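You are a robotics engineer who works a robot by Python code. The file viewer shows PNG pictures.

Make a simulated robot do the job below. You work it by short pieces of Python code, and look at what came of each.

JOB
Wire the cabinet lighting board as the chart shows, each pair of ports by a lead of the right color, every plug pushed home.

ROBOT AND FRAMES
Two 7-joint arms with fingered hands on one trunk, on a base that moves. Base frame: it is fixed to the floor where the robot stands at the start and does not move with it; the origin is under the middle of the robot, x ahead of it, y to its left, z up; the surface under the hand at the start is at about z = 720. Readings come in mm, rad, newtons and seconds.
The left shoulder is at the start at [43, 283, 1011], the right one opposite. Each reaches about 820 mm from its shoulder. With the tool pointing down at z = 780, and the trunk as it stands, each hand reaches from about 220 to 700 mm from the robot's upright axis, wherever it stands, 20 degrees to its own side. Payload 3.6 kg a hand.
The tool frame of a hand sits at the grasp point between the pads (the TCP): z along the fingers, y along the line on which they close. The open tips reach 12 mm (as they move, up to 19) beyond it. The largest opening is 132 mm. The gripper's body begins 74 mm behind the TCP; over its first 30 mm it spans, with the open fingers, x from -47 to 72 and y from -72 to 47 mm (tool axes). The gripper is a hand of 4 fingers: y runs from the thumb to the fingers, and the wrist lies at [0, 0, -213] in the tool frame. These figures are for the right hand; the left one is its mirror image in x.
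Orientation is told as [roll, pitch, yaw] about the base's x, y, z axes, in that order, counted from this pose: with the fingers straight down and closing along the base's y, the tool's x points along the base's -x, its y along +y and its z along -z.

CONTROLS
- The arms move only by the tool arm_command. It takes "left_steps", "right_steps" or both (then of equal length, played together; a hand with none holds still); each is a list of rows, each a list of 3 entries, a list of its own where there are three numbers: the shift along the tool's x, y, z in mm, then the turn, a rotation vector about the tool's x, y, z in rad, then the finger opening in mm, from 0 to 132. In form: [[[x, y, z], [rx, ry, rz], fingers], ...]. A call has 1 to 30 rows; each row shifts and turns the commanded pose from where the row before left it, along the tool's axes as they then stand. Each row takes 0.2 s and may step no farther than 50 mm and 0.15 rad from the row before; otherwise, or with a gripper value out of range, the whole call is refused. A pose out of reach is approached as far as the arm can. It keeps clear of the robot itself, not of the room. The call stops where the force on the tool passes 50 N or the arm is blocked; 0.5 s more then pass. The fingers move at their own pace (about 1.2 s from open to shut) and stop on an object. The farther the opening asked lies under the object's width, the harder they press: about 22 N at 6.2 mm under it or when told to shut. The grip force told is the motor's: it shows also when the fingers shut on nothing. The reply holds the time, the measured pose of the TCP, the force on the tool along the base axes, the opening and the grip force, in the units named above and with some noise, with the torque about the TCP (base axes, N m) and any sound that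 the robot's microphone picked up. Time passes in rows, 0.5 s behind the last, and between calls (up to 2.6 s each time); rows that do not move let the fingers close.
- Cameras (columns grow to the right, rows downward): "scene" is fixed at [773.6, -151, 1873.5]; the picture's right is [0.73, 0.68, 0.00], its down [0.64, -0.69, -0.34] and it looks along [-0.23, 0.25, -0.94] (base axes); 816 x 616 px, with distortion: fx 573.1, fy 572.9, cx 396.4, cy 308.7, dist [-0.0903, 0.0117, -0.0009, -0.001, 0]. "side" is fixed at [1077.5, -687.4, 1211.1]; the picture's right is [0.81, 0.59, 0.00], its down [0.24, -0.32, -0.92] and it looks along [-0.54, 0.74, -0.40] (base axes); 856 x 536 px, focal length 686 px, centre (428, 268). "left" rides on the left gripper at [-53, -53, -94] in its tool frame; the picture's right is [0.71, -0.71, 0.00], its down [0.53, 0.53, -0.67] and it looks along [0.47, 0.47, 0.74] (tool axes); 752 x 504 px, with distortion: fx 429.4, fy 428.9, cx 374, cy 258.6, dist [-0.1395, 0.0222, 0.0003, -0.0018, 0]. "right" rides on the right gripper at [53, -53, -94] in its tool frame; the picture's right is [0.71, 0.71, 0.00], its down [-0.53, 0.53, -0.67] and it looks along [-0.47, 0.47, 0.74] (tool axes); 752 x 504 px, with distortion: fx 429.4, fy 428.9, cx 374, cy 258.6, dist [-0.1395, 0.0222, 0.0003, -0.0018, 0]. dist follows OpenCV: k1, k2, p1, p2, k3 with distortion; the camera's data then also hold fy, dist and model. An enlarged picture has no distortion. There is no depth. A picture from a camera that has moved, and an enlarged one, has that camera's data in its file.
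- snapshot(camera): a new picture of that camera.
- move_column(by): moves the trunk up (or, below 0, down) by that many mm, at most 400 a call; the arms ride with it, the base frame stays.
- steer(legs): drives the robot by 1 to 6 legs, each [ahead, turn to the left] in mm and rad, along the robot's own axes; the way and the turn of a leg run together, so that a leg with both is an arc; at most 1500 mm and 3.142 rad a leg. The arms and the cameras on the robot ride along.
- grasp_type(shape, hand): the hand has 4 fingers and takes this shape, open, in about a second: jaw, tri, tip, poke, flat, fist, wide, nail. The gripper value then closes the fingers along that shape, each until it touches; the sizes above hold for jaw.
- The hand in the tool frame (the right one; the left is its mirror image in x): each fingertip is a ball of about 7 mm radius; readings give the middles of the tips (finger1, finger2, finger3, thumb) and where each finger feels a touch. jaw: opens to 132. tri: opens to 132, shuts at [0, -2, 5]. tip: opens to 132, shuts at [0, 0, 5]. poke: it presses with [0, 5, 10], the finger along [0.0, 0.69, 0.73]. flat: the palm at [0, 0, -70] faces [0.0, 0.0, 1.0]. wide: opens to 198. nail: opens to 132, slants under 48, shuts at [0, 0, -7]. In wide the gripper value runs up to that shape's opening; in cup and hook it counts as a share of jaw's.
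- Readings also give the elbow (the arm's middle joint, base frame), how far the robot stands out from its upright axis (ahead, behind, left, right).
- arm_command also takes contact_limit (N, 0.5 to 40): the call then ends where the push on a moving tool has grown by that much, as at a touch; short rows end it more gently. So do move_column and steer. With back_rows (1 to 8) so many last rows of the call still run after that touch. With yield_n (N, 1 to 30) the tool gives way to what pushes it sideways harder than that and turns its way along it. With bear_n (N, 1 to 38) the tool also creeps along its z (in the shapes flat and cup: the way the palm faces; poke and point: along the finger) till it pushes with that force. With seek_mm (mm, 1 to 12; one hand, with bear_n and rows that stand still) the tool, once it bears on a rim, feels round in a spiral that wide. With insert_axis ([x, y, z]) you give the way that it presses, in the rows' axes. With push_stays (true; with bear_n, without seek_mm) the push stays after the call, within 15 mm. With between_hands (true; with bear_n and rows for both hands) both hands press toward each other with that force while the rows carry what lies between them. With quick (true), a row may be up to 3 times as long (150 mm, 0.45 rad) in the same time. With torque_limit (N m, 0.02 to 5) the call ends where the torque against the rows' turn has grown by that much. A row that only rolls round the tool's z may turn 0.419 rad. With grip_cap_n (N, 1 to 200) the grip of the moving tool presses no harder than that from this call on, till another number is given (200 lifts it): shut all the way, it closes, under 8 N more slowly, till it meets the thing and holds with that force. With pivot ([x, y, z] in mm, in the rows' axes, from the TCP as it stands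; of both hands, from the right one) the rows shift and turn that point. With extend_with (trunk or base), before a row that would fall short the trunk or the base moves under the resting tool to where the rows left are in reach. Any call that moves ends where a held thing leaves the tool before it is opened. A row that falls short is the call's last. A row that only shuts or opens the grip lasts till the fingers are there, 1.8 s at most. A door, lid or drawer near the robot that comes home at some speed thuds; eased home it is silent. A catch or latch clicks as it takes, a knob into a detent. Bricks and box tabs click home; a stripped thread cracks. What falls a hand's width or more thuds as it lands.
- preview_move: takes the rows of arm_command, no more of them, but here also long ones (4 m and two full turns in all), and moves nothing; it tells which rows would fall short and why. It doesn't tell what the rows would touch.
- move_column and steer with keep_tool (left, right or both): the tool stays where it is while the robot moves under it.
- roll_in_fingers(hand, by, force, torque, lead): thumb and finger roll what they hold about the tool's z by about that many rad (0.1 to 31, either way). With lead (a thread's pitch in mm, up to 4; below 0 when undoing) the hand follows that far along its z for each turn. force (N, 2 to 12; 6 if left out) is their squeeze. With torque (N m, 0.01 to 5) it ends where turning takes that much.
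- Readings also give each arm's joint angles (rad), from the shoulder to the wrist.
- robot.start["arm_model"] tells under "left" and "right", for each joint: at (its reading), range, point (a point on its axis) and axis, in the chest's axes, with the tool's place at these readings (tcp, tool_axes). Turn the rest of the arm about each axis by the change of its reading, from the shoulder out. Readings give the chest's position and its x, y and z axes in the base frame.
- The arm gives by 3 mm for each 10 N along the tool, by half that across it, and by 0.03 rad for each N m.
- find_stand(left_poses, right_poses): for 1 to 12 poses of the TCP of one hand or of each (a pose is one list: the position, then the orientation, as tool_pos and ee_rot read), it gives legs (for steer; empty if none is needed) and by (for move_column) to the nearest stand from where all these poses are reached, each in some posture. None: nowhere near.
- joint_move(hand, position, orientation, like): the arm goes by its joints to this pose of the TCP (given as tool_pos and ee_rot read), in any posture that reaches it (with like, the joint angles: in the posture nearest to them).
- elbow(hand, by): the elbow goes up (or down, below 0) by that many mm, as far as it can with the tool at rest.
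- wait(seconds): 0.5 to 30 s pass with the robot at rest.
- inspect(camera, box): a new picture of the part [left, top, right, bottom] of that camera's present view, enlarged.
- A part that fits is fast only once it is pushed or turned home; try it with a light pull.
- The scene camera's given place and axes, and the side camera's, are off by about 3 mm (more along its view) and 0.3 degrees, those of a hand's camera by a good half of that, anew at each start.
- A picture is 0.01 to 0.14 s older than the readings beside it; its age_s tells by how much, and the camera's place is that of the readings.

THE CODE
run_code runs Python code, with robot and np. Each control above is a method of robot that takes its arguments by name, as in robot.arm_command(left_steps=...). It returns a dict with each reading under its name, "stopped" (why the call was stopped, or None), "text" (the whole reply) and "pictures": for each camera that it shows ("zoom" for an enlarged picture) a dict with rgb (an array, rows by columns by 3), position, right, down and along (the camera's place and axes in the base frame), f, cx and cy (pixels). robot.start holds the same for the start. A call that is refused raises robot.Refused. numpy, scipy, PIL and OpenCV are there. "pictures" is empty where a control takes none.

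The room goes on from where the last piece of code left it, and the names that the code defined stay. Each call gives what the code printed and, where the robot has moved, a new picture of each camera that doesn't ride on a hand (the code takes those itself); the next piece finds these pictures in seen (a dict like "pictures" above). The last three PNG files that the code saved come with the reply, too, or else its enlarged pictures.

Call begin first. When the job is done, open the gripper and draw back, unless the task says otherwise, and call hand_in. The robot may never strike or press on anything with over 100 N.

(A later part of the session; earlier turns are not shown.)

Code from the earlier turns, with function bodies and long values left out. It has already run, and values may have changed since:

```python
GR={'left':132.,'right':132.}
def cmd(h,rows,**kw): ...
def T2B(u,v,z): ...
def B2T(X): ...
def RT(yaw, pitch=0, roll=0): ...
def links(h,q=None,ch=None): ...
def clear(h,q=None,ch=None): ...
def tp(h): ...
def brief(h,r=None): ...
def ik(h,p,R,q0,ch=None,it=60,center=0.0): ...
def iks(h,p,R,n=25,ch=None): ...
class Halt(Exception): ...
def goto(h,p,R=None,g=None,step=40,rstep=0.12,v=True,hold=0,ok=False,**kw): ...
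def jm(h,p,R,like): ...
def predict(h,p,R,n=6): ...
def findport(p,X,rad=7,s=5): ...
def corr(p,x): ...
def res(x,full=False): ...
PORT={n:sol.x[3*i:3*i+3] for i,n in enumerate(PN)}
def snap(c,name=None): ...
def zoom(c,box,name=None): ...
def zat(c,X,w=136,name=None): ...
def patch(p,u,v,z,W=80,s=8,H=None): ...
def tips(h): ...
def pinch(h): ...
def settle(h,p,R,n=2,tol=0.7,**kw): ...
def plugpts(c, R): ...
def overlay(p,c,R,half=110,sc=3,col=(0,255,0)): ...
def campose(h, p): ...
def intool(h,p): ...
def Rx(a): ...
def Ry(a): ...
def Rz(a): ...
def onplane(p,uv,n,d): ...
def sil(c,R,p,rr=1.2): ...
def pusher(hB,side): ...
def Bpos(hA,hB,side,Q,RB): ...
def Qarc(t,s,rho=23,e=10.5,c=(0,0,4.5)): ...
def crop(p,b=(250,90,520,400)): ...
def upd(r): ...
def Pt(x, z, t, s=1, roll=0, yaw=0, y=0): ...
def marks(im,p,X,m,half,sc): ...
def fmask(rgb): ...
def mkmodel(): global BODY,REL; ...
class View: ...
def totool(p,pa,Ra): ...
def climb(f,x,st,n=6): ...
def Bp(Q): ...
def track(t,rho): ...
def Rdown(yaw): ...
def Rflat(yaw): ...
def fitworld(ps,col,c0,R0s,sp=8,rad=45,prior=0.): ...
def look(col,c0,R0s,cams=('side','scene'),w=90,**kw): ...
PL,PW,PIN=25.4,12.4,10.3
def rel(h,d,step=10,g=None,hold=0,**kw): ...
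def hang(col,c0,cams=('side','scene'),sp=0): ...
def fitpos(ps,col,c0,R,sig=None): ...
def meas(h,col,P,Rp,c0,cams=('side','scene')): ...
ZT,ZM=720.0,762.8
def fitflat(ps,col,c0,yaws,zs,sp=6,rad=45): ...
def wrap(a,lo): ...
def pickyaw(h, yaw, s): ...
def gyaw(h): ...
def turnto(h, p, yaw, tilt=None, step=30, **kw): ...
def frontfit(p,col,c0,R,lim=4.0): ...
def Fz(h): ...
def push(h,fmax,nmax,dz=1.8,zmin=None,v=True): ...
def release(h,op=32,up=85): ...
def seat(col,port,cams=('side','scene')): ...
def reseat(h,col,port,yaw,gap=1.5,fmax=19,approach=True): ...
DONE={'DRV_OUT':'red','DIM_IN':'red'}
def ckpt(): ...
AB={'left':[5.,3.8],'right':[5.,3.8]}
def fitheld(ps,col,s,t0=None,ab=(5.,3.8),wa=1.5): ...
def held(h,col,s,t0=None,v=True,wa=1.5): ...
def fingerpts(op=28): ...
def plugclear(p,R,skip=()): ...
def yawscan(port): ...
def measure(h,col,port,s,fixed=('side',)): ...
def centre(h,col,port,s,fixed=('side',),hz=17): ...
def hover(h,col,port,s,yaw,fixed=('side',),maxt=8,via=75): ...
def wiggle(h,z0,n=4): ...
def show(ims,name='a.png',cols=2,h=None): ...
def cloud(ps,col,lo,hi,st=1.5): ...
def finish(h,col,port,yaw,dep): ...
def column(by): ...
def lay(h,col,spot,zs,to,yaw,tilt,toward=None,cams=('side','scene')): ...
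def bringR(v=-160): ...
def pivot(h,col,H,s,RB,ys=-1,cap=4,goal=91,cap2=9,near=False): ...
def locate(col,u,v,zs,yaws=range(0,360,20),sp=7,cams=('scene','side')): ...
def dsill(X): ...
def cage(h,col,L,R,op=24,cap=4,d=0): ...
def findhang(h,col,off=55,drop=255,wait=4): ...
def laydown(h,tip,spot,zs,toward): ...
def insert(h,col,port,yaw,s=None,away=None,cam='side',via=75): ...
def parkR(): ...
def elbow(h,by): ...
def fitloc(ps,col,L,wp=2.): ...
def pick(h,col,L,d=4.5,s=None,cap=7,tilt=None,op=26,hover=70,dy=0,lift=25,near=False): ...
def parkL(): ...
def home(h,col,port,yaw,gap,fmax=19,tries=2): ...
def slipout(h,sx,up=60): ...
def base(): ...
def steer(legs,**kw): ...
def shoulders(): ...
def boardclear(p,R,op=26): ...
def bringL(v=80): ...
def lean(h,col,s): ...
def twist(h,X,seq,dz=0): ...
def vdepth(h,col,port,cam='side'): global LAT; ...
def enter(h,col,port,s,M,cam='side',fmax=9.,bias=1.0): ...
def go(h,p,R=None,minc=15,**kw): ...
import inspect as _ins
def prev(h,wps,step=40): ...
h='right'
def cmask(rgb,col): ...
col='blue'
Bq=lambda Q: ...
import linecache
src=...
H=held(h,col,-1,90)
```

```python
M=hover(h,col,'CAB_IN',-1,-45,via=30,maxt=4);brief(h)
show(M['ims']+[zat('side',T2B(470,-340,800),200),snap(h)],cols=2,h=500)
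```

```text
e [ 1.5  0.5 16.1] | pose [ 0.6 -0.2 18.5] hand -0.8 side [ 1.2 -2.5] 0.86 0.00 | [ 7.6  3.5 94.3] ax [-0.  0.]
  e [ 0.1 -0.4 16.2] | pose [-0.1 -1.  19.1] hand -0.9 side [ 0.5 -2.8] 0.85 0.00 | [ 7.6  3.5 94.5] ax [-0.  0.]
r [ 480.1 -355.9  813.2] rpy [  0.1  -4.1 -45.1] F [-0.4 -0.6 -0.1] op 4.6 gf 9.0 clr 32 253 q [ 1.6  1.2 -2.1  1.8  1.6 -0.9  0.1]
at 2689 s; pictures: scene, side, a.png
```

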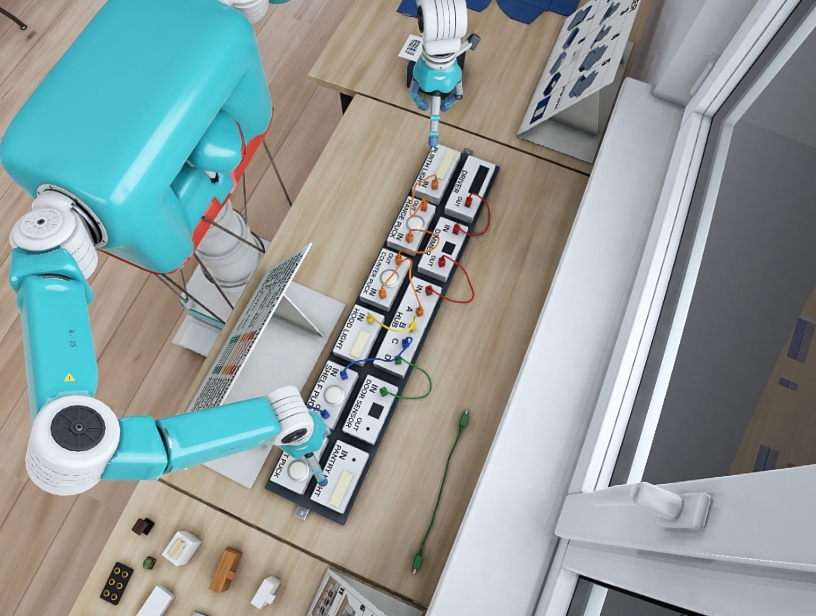

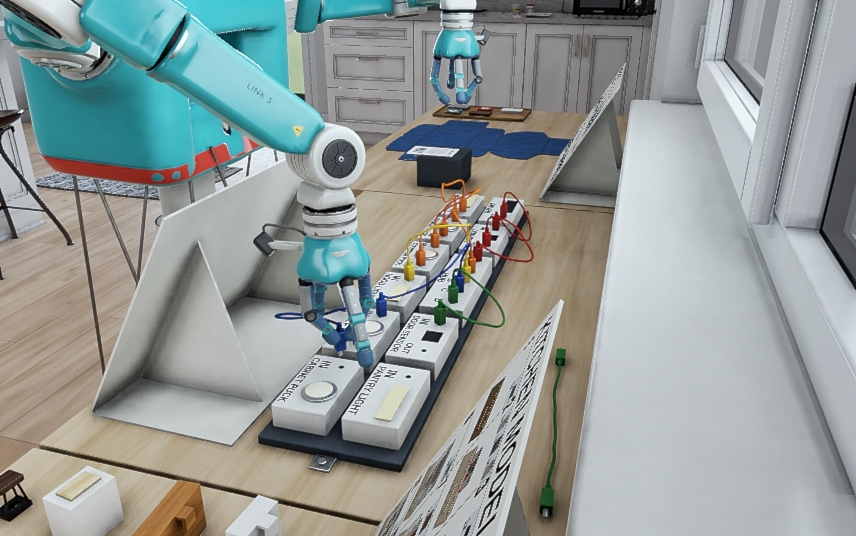

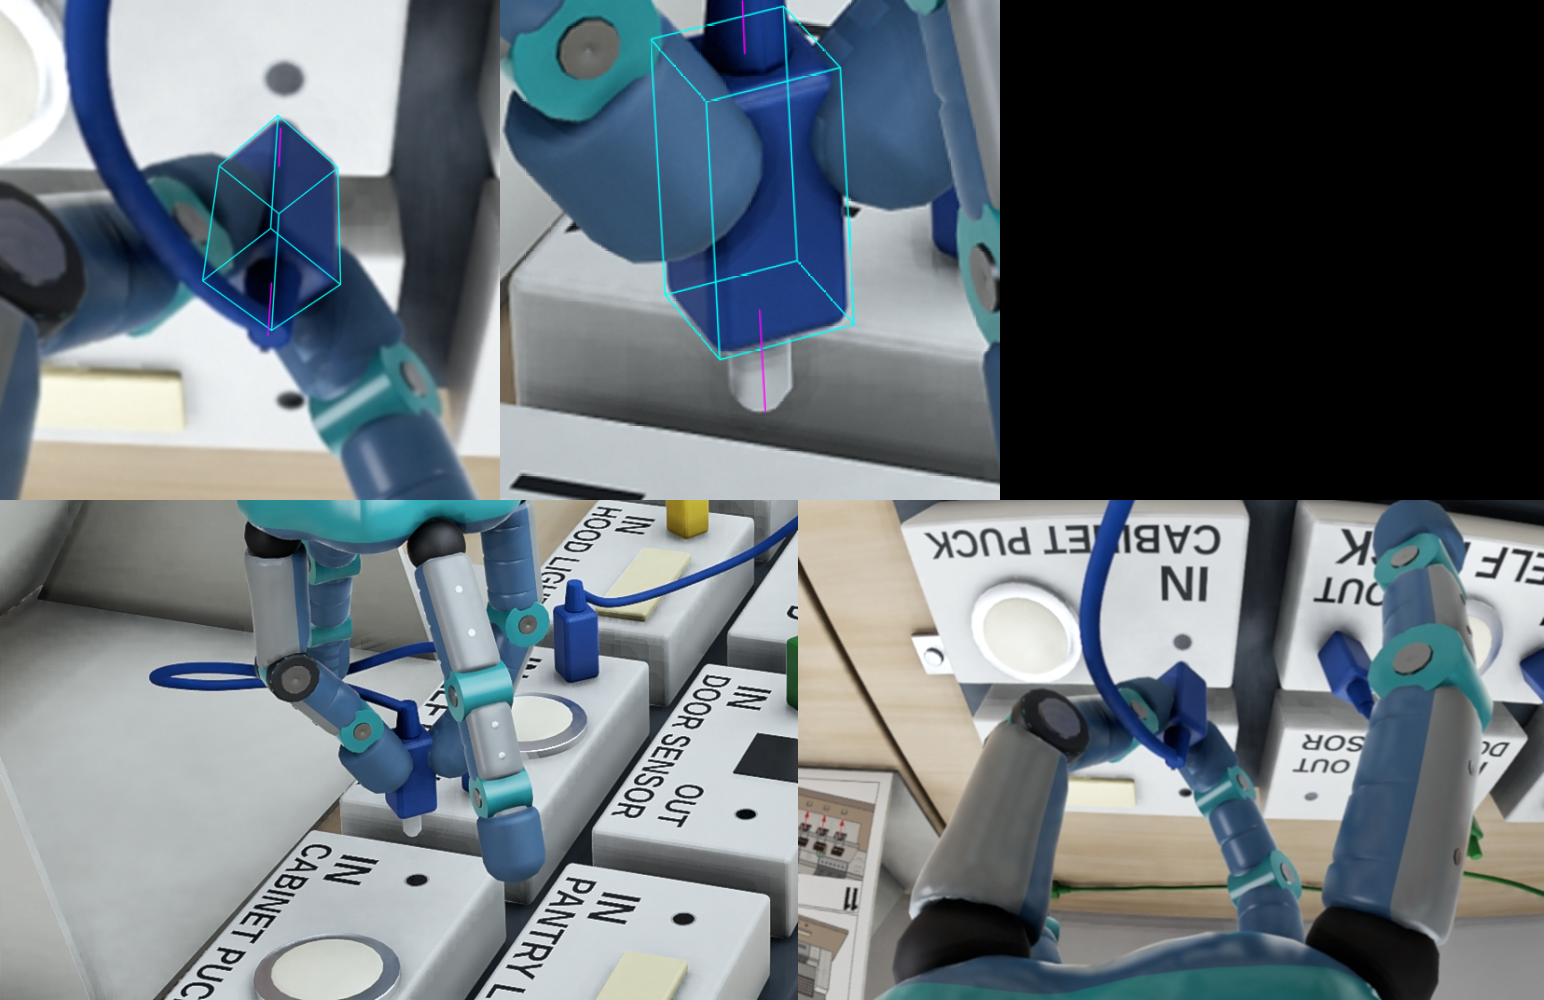

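```python
dep,ims=enter(h,col,'CAB_IN',-1,M);brief(h)
show(ims[-2:]+[zat('side',T2B(470,-340,790),170),snap(h)],cols=2,h=500)
```

```text
['F3.1 d2.7 lean-2.3 lat0.2', 'F4.8 d3.3 lean-2.6 lat0.2', 'F5.3 d4.0 lean-1.1 lat0.4']
r [ 479.  -356.6  792. ] rpy [  0.1  -4.2 -45. ] F [ 0.3 -0.6  5.3] op 4.4 gf 16.9 clr 42 254 q [ 1.6  1.2 -2.1  1.8  1.6 -0.8  0.1]
at 2696 s; pictures: scene, side, a.png
```

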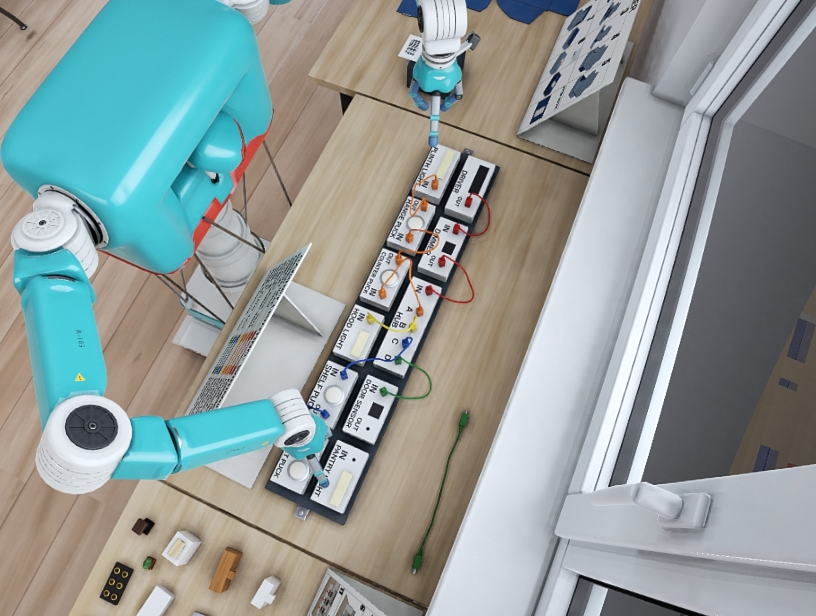

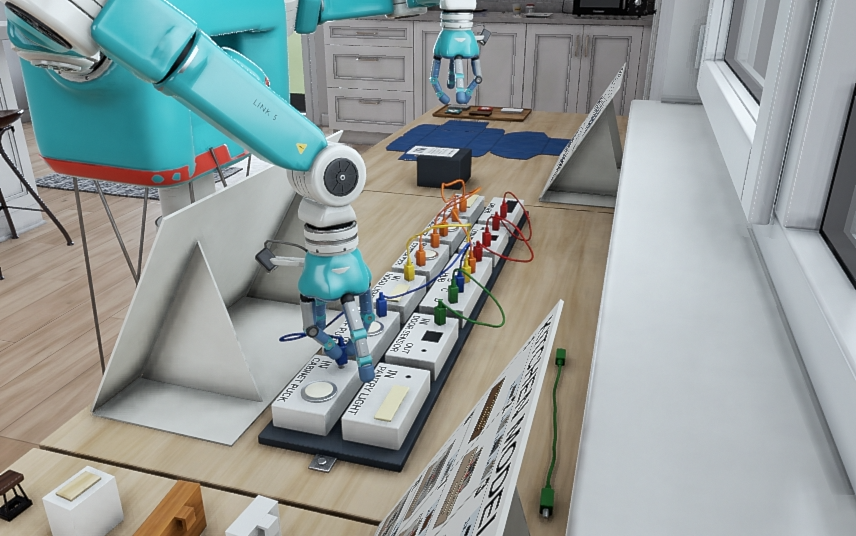

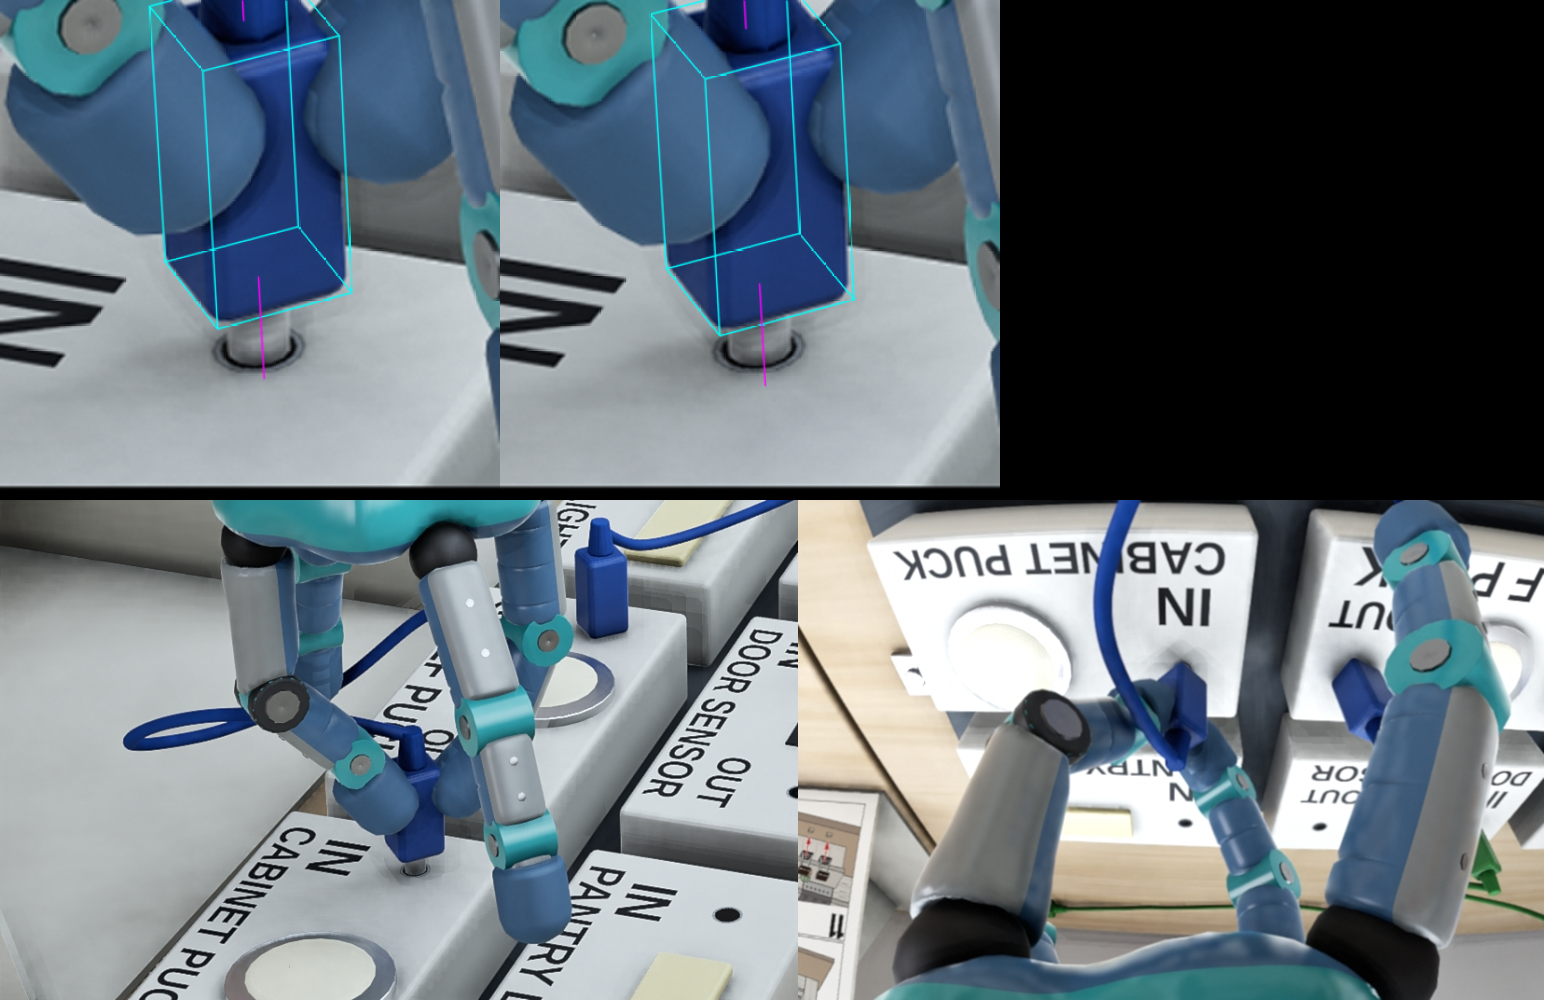

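```python
release(h,op=22,up=3)
z=zat('side',PORT['CAB_IN']+[0,0,12],90);d2,ok,im=vdepth(h,col,'CAB_IN');print(d2,ok)
if not(ok and d2>3): show([z,snap(h)]);raise Halt('check')
home(h,col,'CAB_IN',-45,max(0,PIN-dep))
a=[zat('side',T2B(460,-330,800),200),snap(h)]
r=rel(h,[0,0,18],step=4,contact_limit=2.5);r=rel(h,T2B(8,0,28),step=4,contact_limit=2.5);brief(h)
show(a+[zat('side',T2B(460,-330,810),200),snap(h)],cols=2,h=500)
```

```text
3.6502020741710286 True
  regrip [ 0.   0.4 29.3] [-0.2  0.1  5.1] [-0.2 -0.7  0.7]
  push 27.8/3.8 28.7/5.0 27.0/6.0 25.0/7.3 25.1/11.0 24.6/12.4 24.1/16.2 23.8/17.3 22.4/19.3 F [-0.6 -0.3 19.3] T [-0.03, 0.0, 0.03]
  again; gap about 2.1
  regrip [-1.4 -0.1 24.7] [0.2 0.5 4.8] [-0.1 -0.7  0.1]
  push 24.4/1.7 22.8/3.9 22.3/7.1 20.0/10.0 19.5/14.7 18.4/10.0 18.0/11.0 16.5/15.7 17.7/17.4 15.8/20.6 F [-4.9 -2.4 20.6] T [-0.04, 0.02, 0.0]
r [ 482.1 -354.5  828.4] rpy [  0.2  -0.  -45. ] F [ 0.3  0.2 -0.5] op 25.9 gf 0.0 clr 28 247 q [ 1.6  1.2 -2.   1.8  1.7 -0.9 -0. ]
at 2739 s; pictures: scene, side, a.png
```

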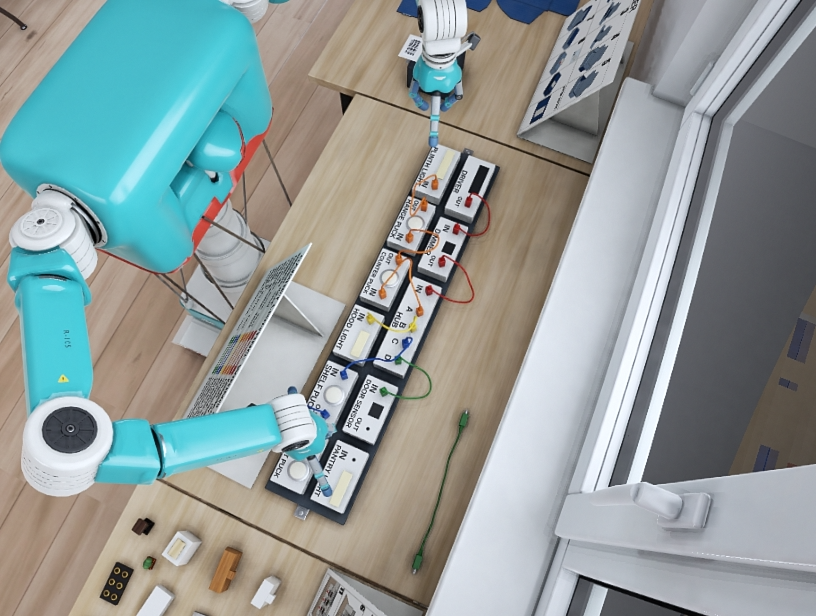

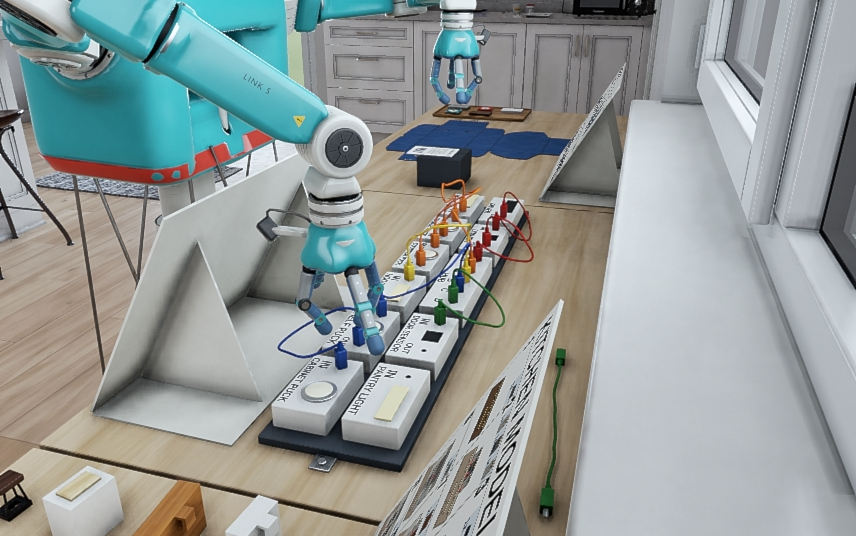

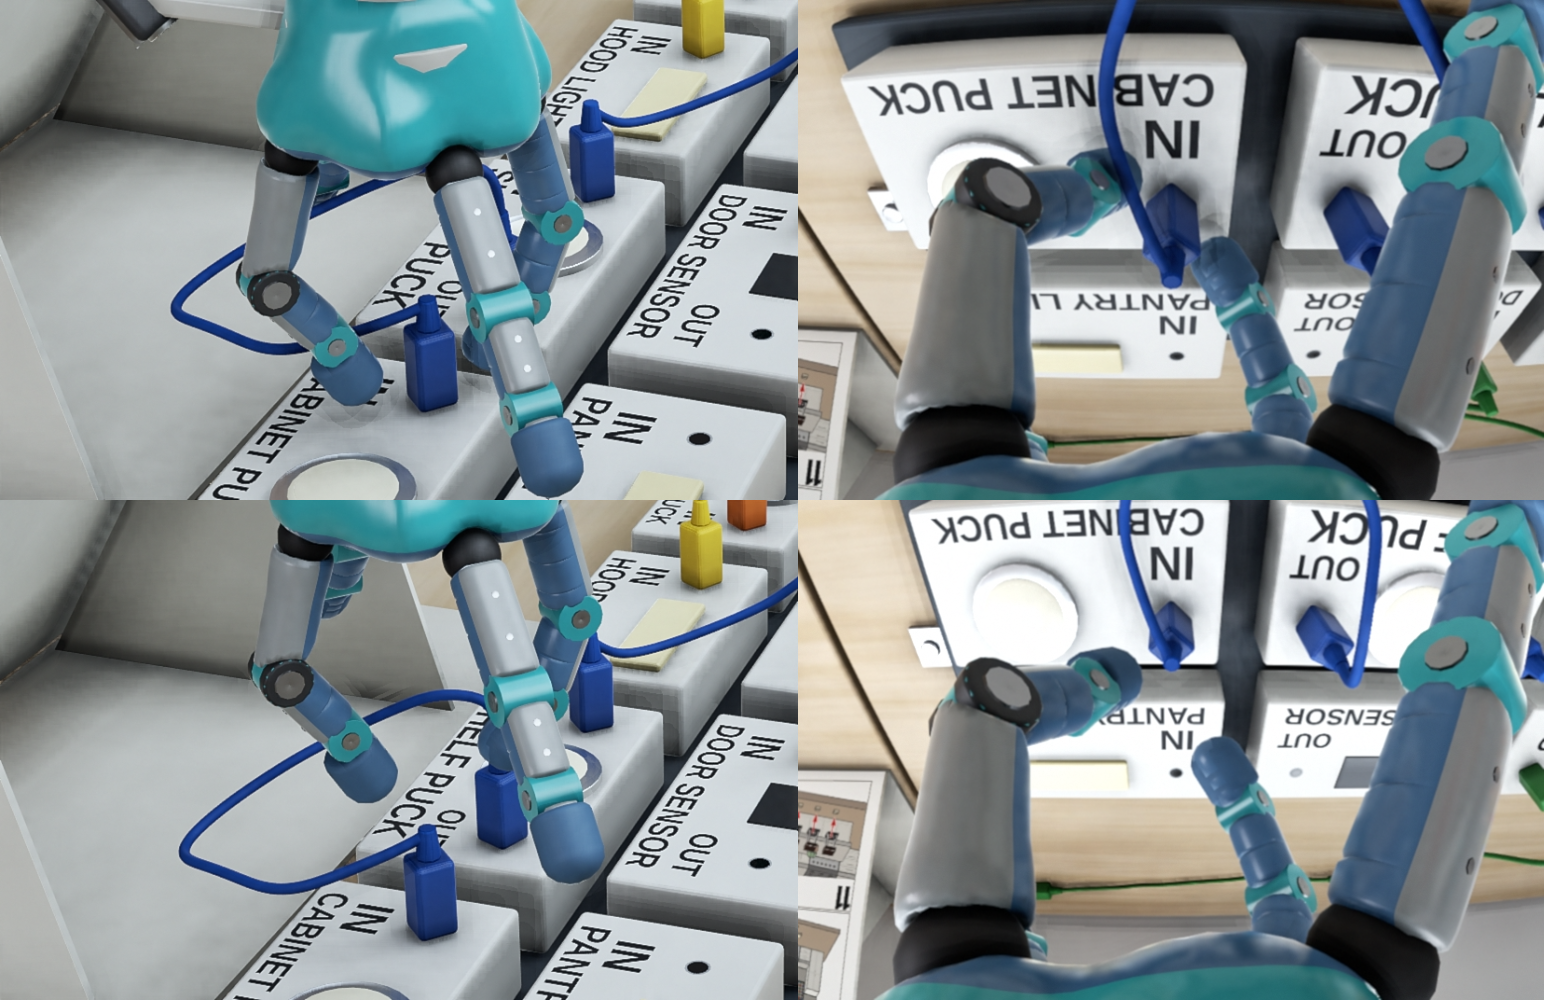

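```python
r=rel(h,T2B(35,0,45),step=5,contact_limit=2.5);assert not r['stopped']
go(h,T2B(540,-370,1000),RT(-60),v=False);go(h,T2B(480,-420,1120),RT(-100))
ims=[]
for n in('CAB_IN','SHF_OUT'):
    x,im=seat(DONE[n],n);ims+=im[:1]
show(ims,cols=4,h=400)
col='green';L=locate(col,727,-190,ZT,yaws=[80,90,100],sp=3)
steer([[-base()[0]-2,0]]);steer([[0,20]]);print(shoulders());brief('right');brief('left')
for a in(12,-12):
    R=RT(-87)@Rx(a);print(a,B2T(R[:,2]*100))
```

```text
r [ 480.8 -420.1 1119.7] rpy [   0.    -0.1 -100.1] F [-0.1  0.3 -0.5] op 25.9 gf 0.0 clr 161 313 q [ 2.2  1.5 -2.   1.6  2.1 -1.6  0.6]  
CAB_IN blue gap 0.1 yaw 46 score 658
SHF_OUT blue gap -0.0 yaw 67 score 684
flat [ 727.3 -190.1  726.2] yaw 93.6 695
  clear [(-20, 99), (-10, 99), (0, 99), (10, 99), (20, 99)]
base [-2.4 -1.9  0.1] None None
base [  4.5 -11.9  20. ] None None
[array([ -51.,  264., 1140.]), array([ 137., -255., 1157.])]
r [ 567.4 -256.1 1120.3] rpy [ -0.1  -0.1 -79.8] F [-0.5 -0.3  0. ] op 25.9 gf 0.0 clr 212 244 q [ 2.2  1.5 -2.   1.6  2.1 -1.6  0.6]  
l [291.  412.2 980.8] rpy [ -0.1   0.1 130.3] F [ 0.1 -0.1 -0.4] op 19.2 gf 0.0 clr 429 444 q [ 1.2  1.3 -0.9  2.  -1.5  1.7  1.4]  
12 [-20.8  -1.1 -97.8]
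-12 [ 20.8   1.1 -97.8]
at 2748 s; pictures: scene, side, a.png
```

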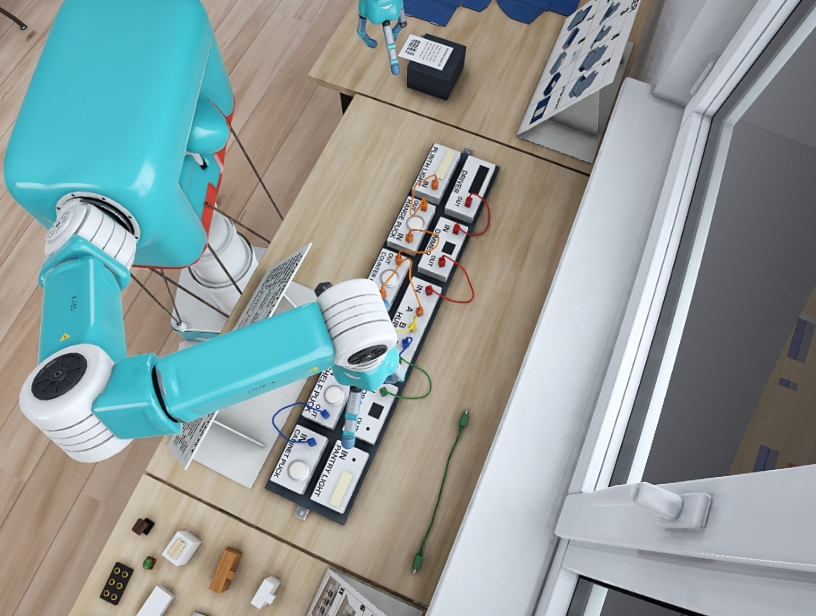

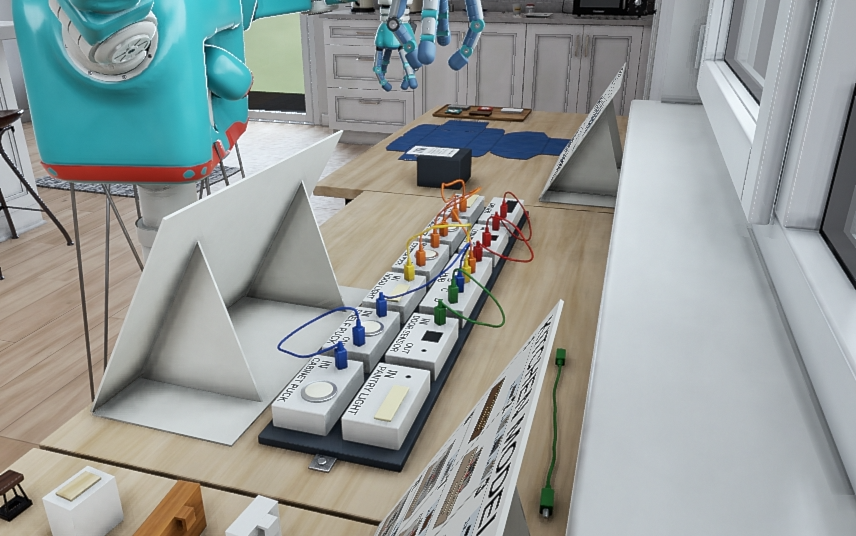

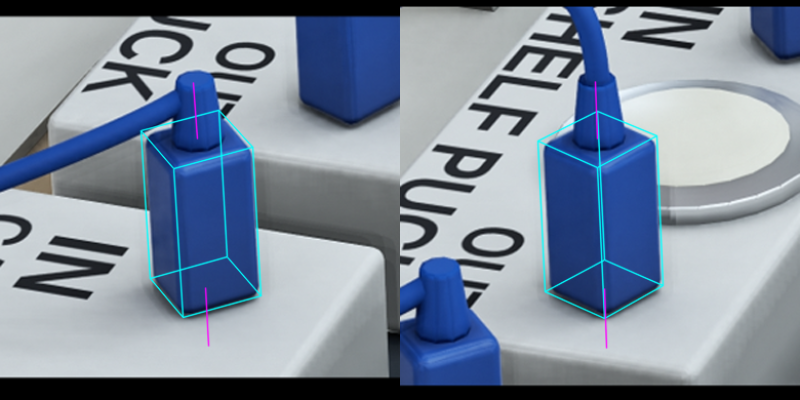

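```python
GR[h]=24;R=RT(-87)@Rx(-13)
go(h,T2B(680,-210,980),R)
for X in(T2B(715,-192,830),T2B(726,-190,736)):
    m,e,q=predict(h,X,R);print(m,e,np.round(q,2),clear(h,q))
prev(h,[(T2B(715,-192,830),R),(T2B(726,-190,736),R)])
```

```text
r [ 680.  -210.6  978. ] rpy [ 13.2  -0.1 -87.1] F [-0.4 -0.6 -0.4] op 24.2 gf 0.1 clr 178 76 q [ 1.9  1.2 -2.   1.4  1.9 -1.1  0.8]  
[117, 25] 5.0653396368593435e-05 [ 1.6  1.  -2.   1.1  1.9 -0.9  0.7] {'upper': (117, 337), 'fore': (150, 89), 'hand': (255, 25), 'cam': (244, 125)}
[57, 33] 0.0007173156373945918 [ 1.3  0.8 -1.9  0.8  1.9 -0.8  0.5] {'upper': (57, 298), 'fore': (85, 52), 'hand': (265, 35), 'cam': (290, 128)}
7 every row is in reach
right fingertips at the last pose, as now bent (base frame): [[709.0, 154.0, 744.0], [765.0, 75.0, 736.0], [783.0, -22.0, 745.0], [731.0, 60.0, 727.0]]
at 2750 s; pictures: scene, side
```

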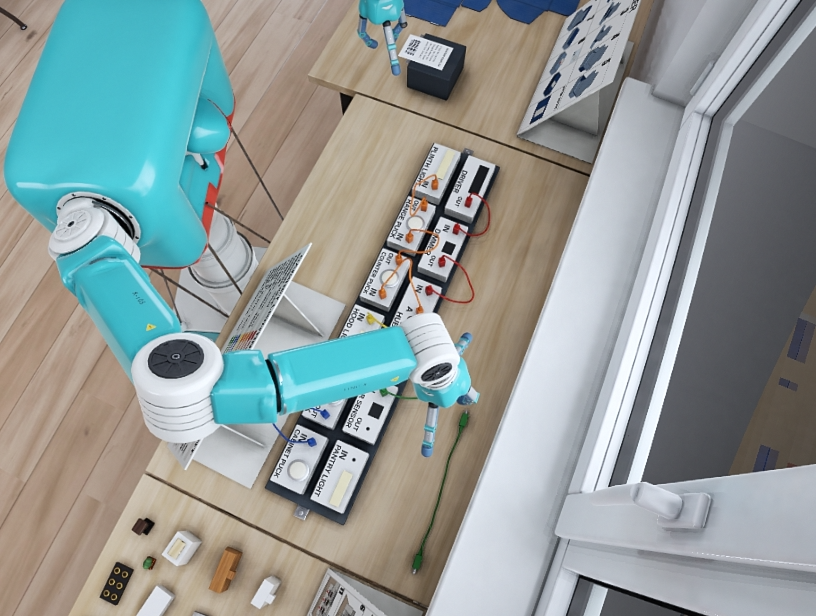

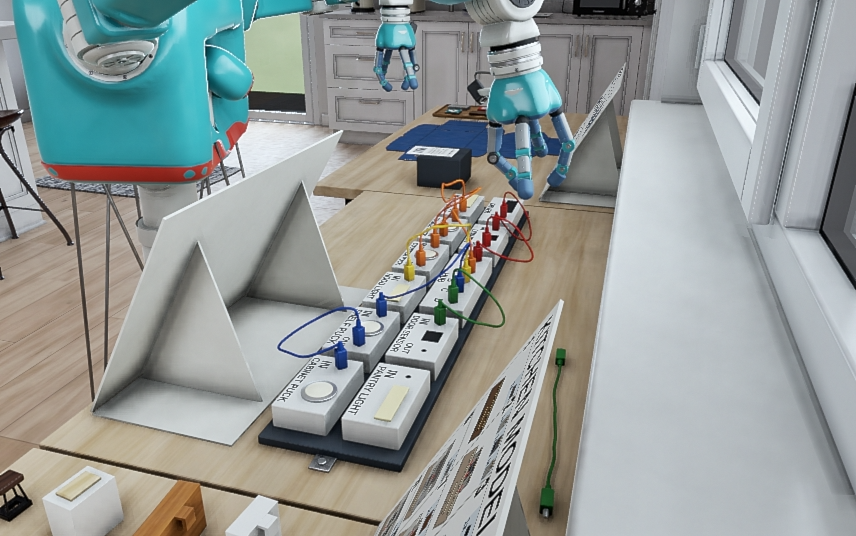

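```python
go(h,T2B(703,-196,850),R,step=15)
go(h,T2B(722,-194,790),R,step=10,contact_limit=4)
p=cage(h,col,L,R,op=24,cap=4,d=2)
show([p,zat('side',T2B(690,-190,790),200)])
```

```text
r [ 704.4 -195.8  851.6] rpy [ 12.8   0.2 -87.1] F [0.2 0.2 0.4] op 24.2 gf 0.1 clr 133 35 q [ 1.6  1.  -2.   1.2  1.9 -0.9  0.7]  
r [ 720.6 -194.   789.1] rpy [ 12.9  -0.1 -86.6] F [ 1.8 -0.1 -0.1] op 24.2 gf 0.1 clr 96 31 q [ 1.5  0.9 -2.   1.   1.9 -0.8  0.6]  
flat [ 728.8 -191.5  726.2] yaw 93.0 263
touch [ 729.1 -192.1  736.6] stopped in row 7 (right hand): the force on the tool changed by as much as was asked; the commanded pose now lies on the row's line, as far along as the tool got
r [ 728.6 -191.7  738.1] rpy [ 13.2   0.  -86.7] F [-0.9  0.4  0.7] op 6.5 gf 4.4 clr 58 35 q [ 1.3  0.8 -1.9  0.8  1.9 -0.8  0.5]
at 2762 s; pictures: scene, side, a.png
```

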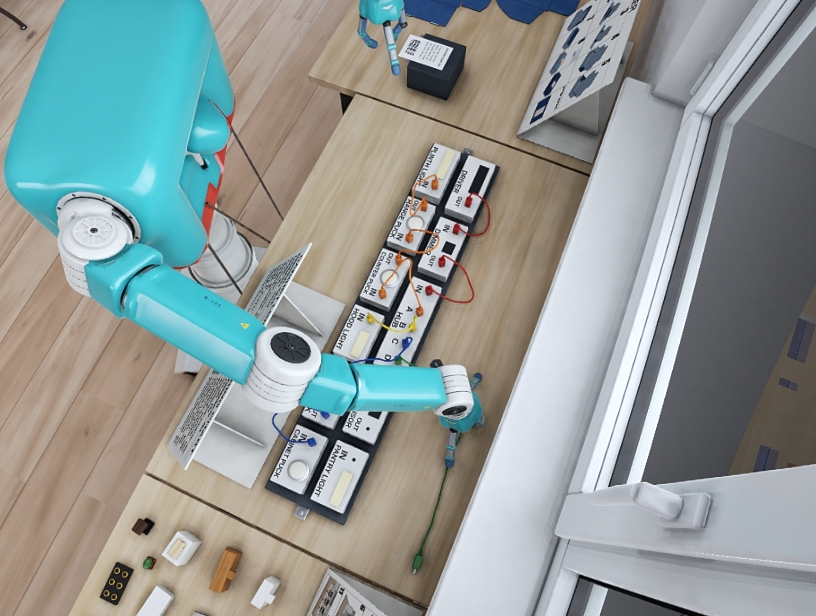

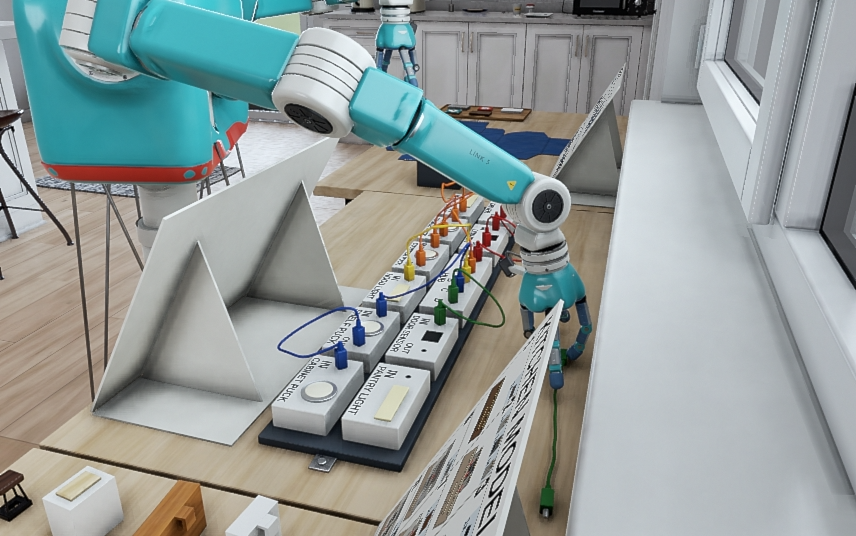

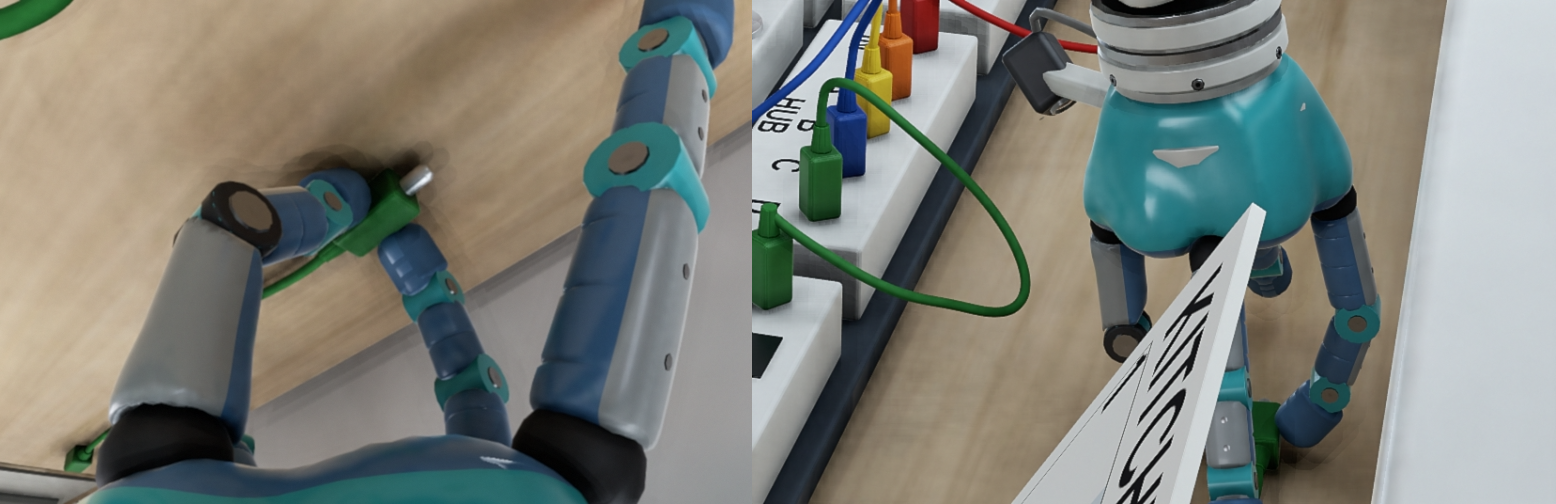

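```python
r=rel(h,T2B(-14,-27,0),step=3,contact_limit=4);assert not r['stopped']
r=rel(h,T2B(-40,-13,0),step=3,contact_limit=4);brief(h)
a=snap(h)
cmd(h,[[[0,0,0],[0,0,0],24]]*3)
r=rel(h,T2B(0,0,30),step=5,contact_limit=3);b=snap(h)
r=rel(h,T2B(12,-10,70),step=6,contact_limit=3);assert not r['stopped']
go(h,T2B(650,-330,900),RT(-70),step=20)
L=locate(col,673,-231,ZT,yaws=[60,75,90,105,120],sp=5,cams=('scene',))
show([a,b]+L['ims']+[zat('scene',T2B(680,-330,730),260)],h=480)
```

```text
r [ 674.9 -231.   736.3] rpy [ 13.3   0.1 -86.7] F [ 1.4 -0.4  2.7] op 6.0 gf 4.4 clr 88 87 q [ 1.4  1.  -2.   1.2  1.7 -0.7  0.8]  
r [ 649.3 -331.8  900.3] rpy [  0.1   0.  -70.2] F [ 0.5 -0.6 -0.3] op 24.3 gf 0.1 clr 150 79 q [ 1.6  1.4 -1.9  1.3  2.  -1.2  0.1]  
flat [ 676.9 -229.5  726.2] yaw 99.6 418
  clear [(-20, 49), (-10, 50), (0, 54), (10, 60), (20, 50)]
at 2776 s; pictures: scene, side, a.png
```

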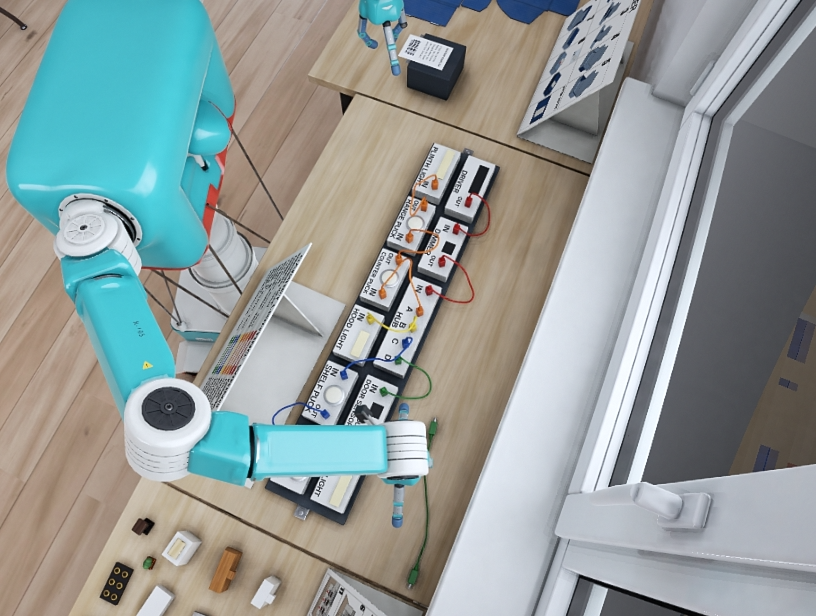

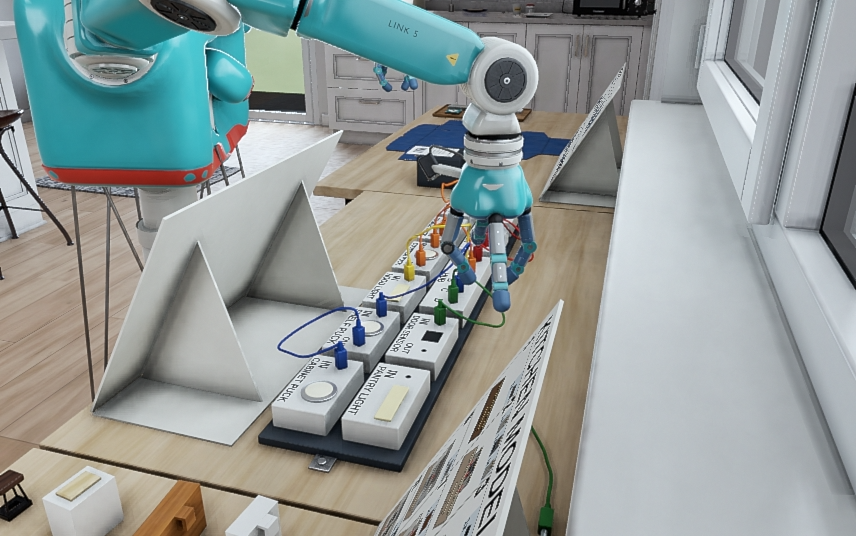

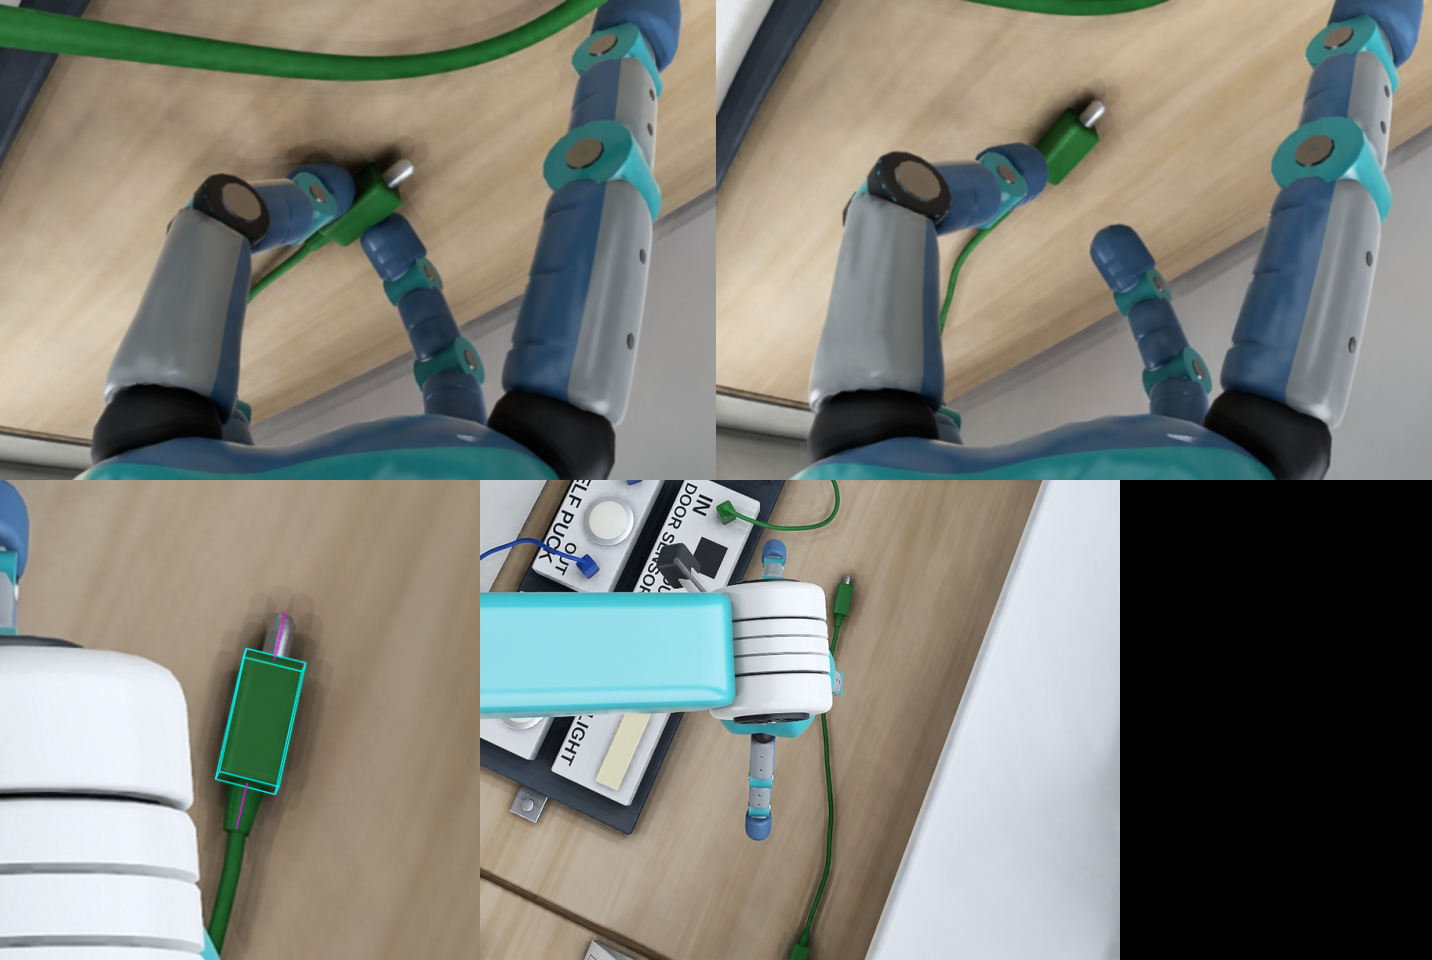

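```python
GR[h]=22
turnto(h,T2B(625,-290,960),86)
go(h,T2B(662,-255,860),RT(86),step=15)
go(h,T2B(672,-245,790),RT(87),step=12)
H=pick(h,col,L,d=5.5,op=22,dy=-11,near=True);brief(h)
show(H['ims']+[snap(h),zat('side',T2B(640,-220,790),200)],h=480)
```

```text
r [ 663.7 -254.4  859.2] rpy [-0.1  0.1 86. ] F [-0.4  0.8 -0.3] op 22.1 gf 0.1 clr 119 35 q [ 1.5  1.2 -1.7  1.2  1.9 -1.2 -2.5]  
r [ 671.2 -243.7  790.3] rpy [ 0.1  0.  87. ] F [-0.8  0.8  0.7] op 22.1 gf 0.1 clr 85 24 q [ 1.3  1.  -1.7  1.1  1.9 -1.1 -2.5]  
  clearance to plugs 53
  loc [ 675.5 -229.5  726.2] yaw 99.5 338
  loc [ 675.6 -230.6  726.2] yaw 100.3 319
  touch at 12.1 held [ 3.9  4.4 -7.3  0.9  0.1 -2.3] tip [-27.2   1.8   1.4] 307 op 9.5
r [ 675.7 -236.7  758.4] rpy [-0.1 -0.1 88.8] F [ 0.1  0.1 -0.4] op 9.5 gf 7.2 clr 66 23 q [ 1.3  0.9 -1.7  0.9  1.9 -1.1 -2.6]
at 2793 s; pictures: scene, side, a.png
```

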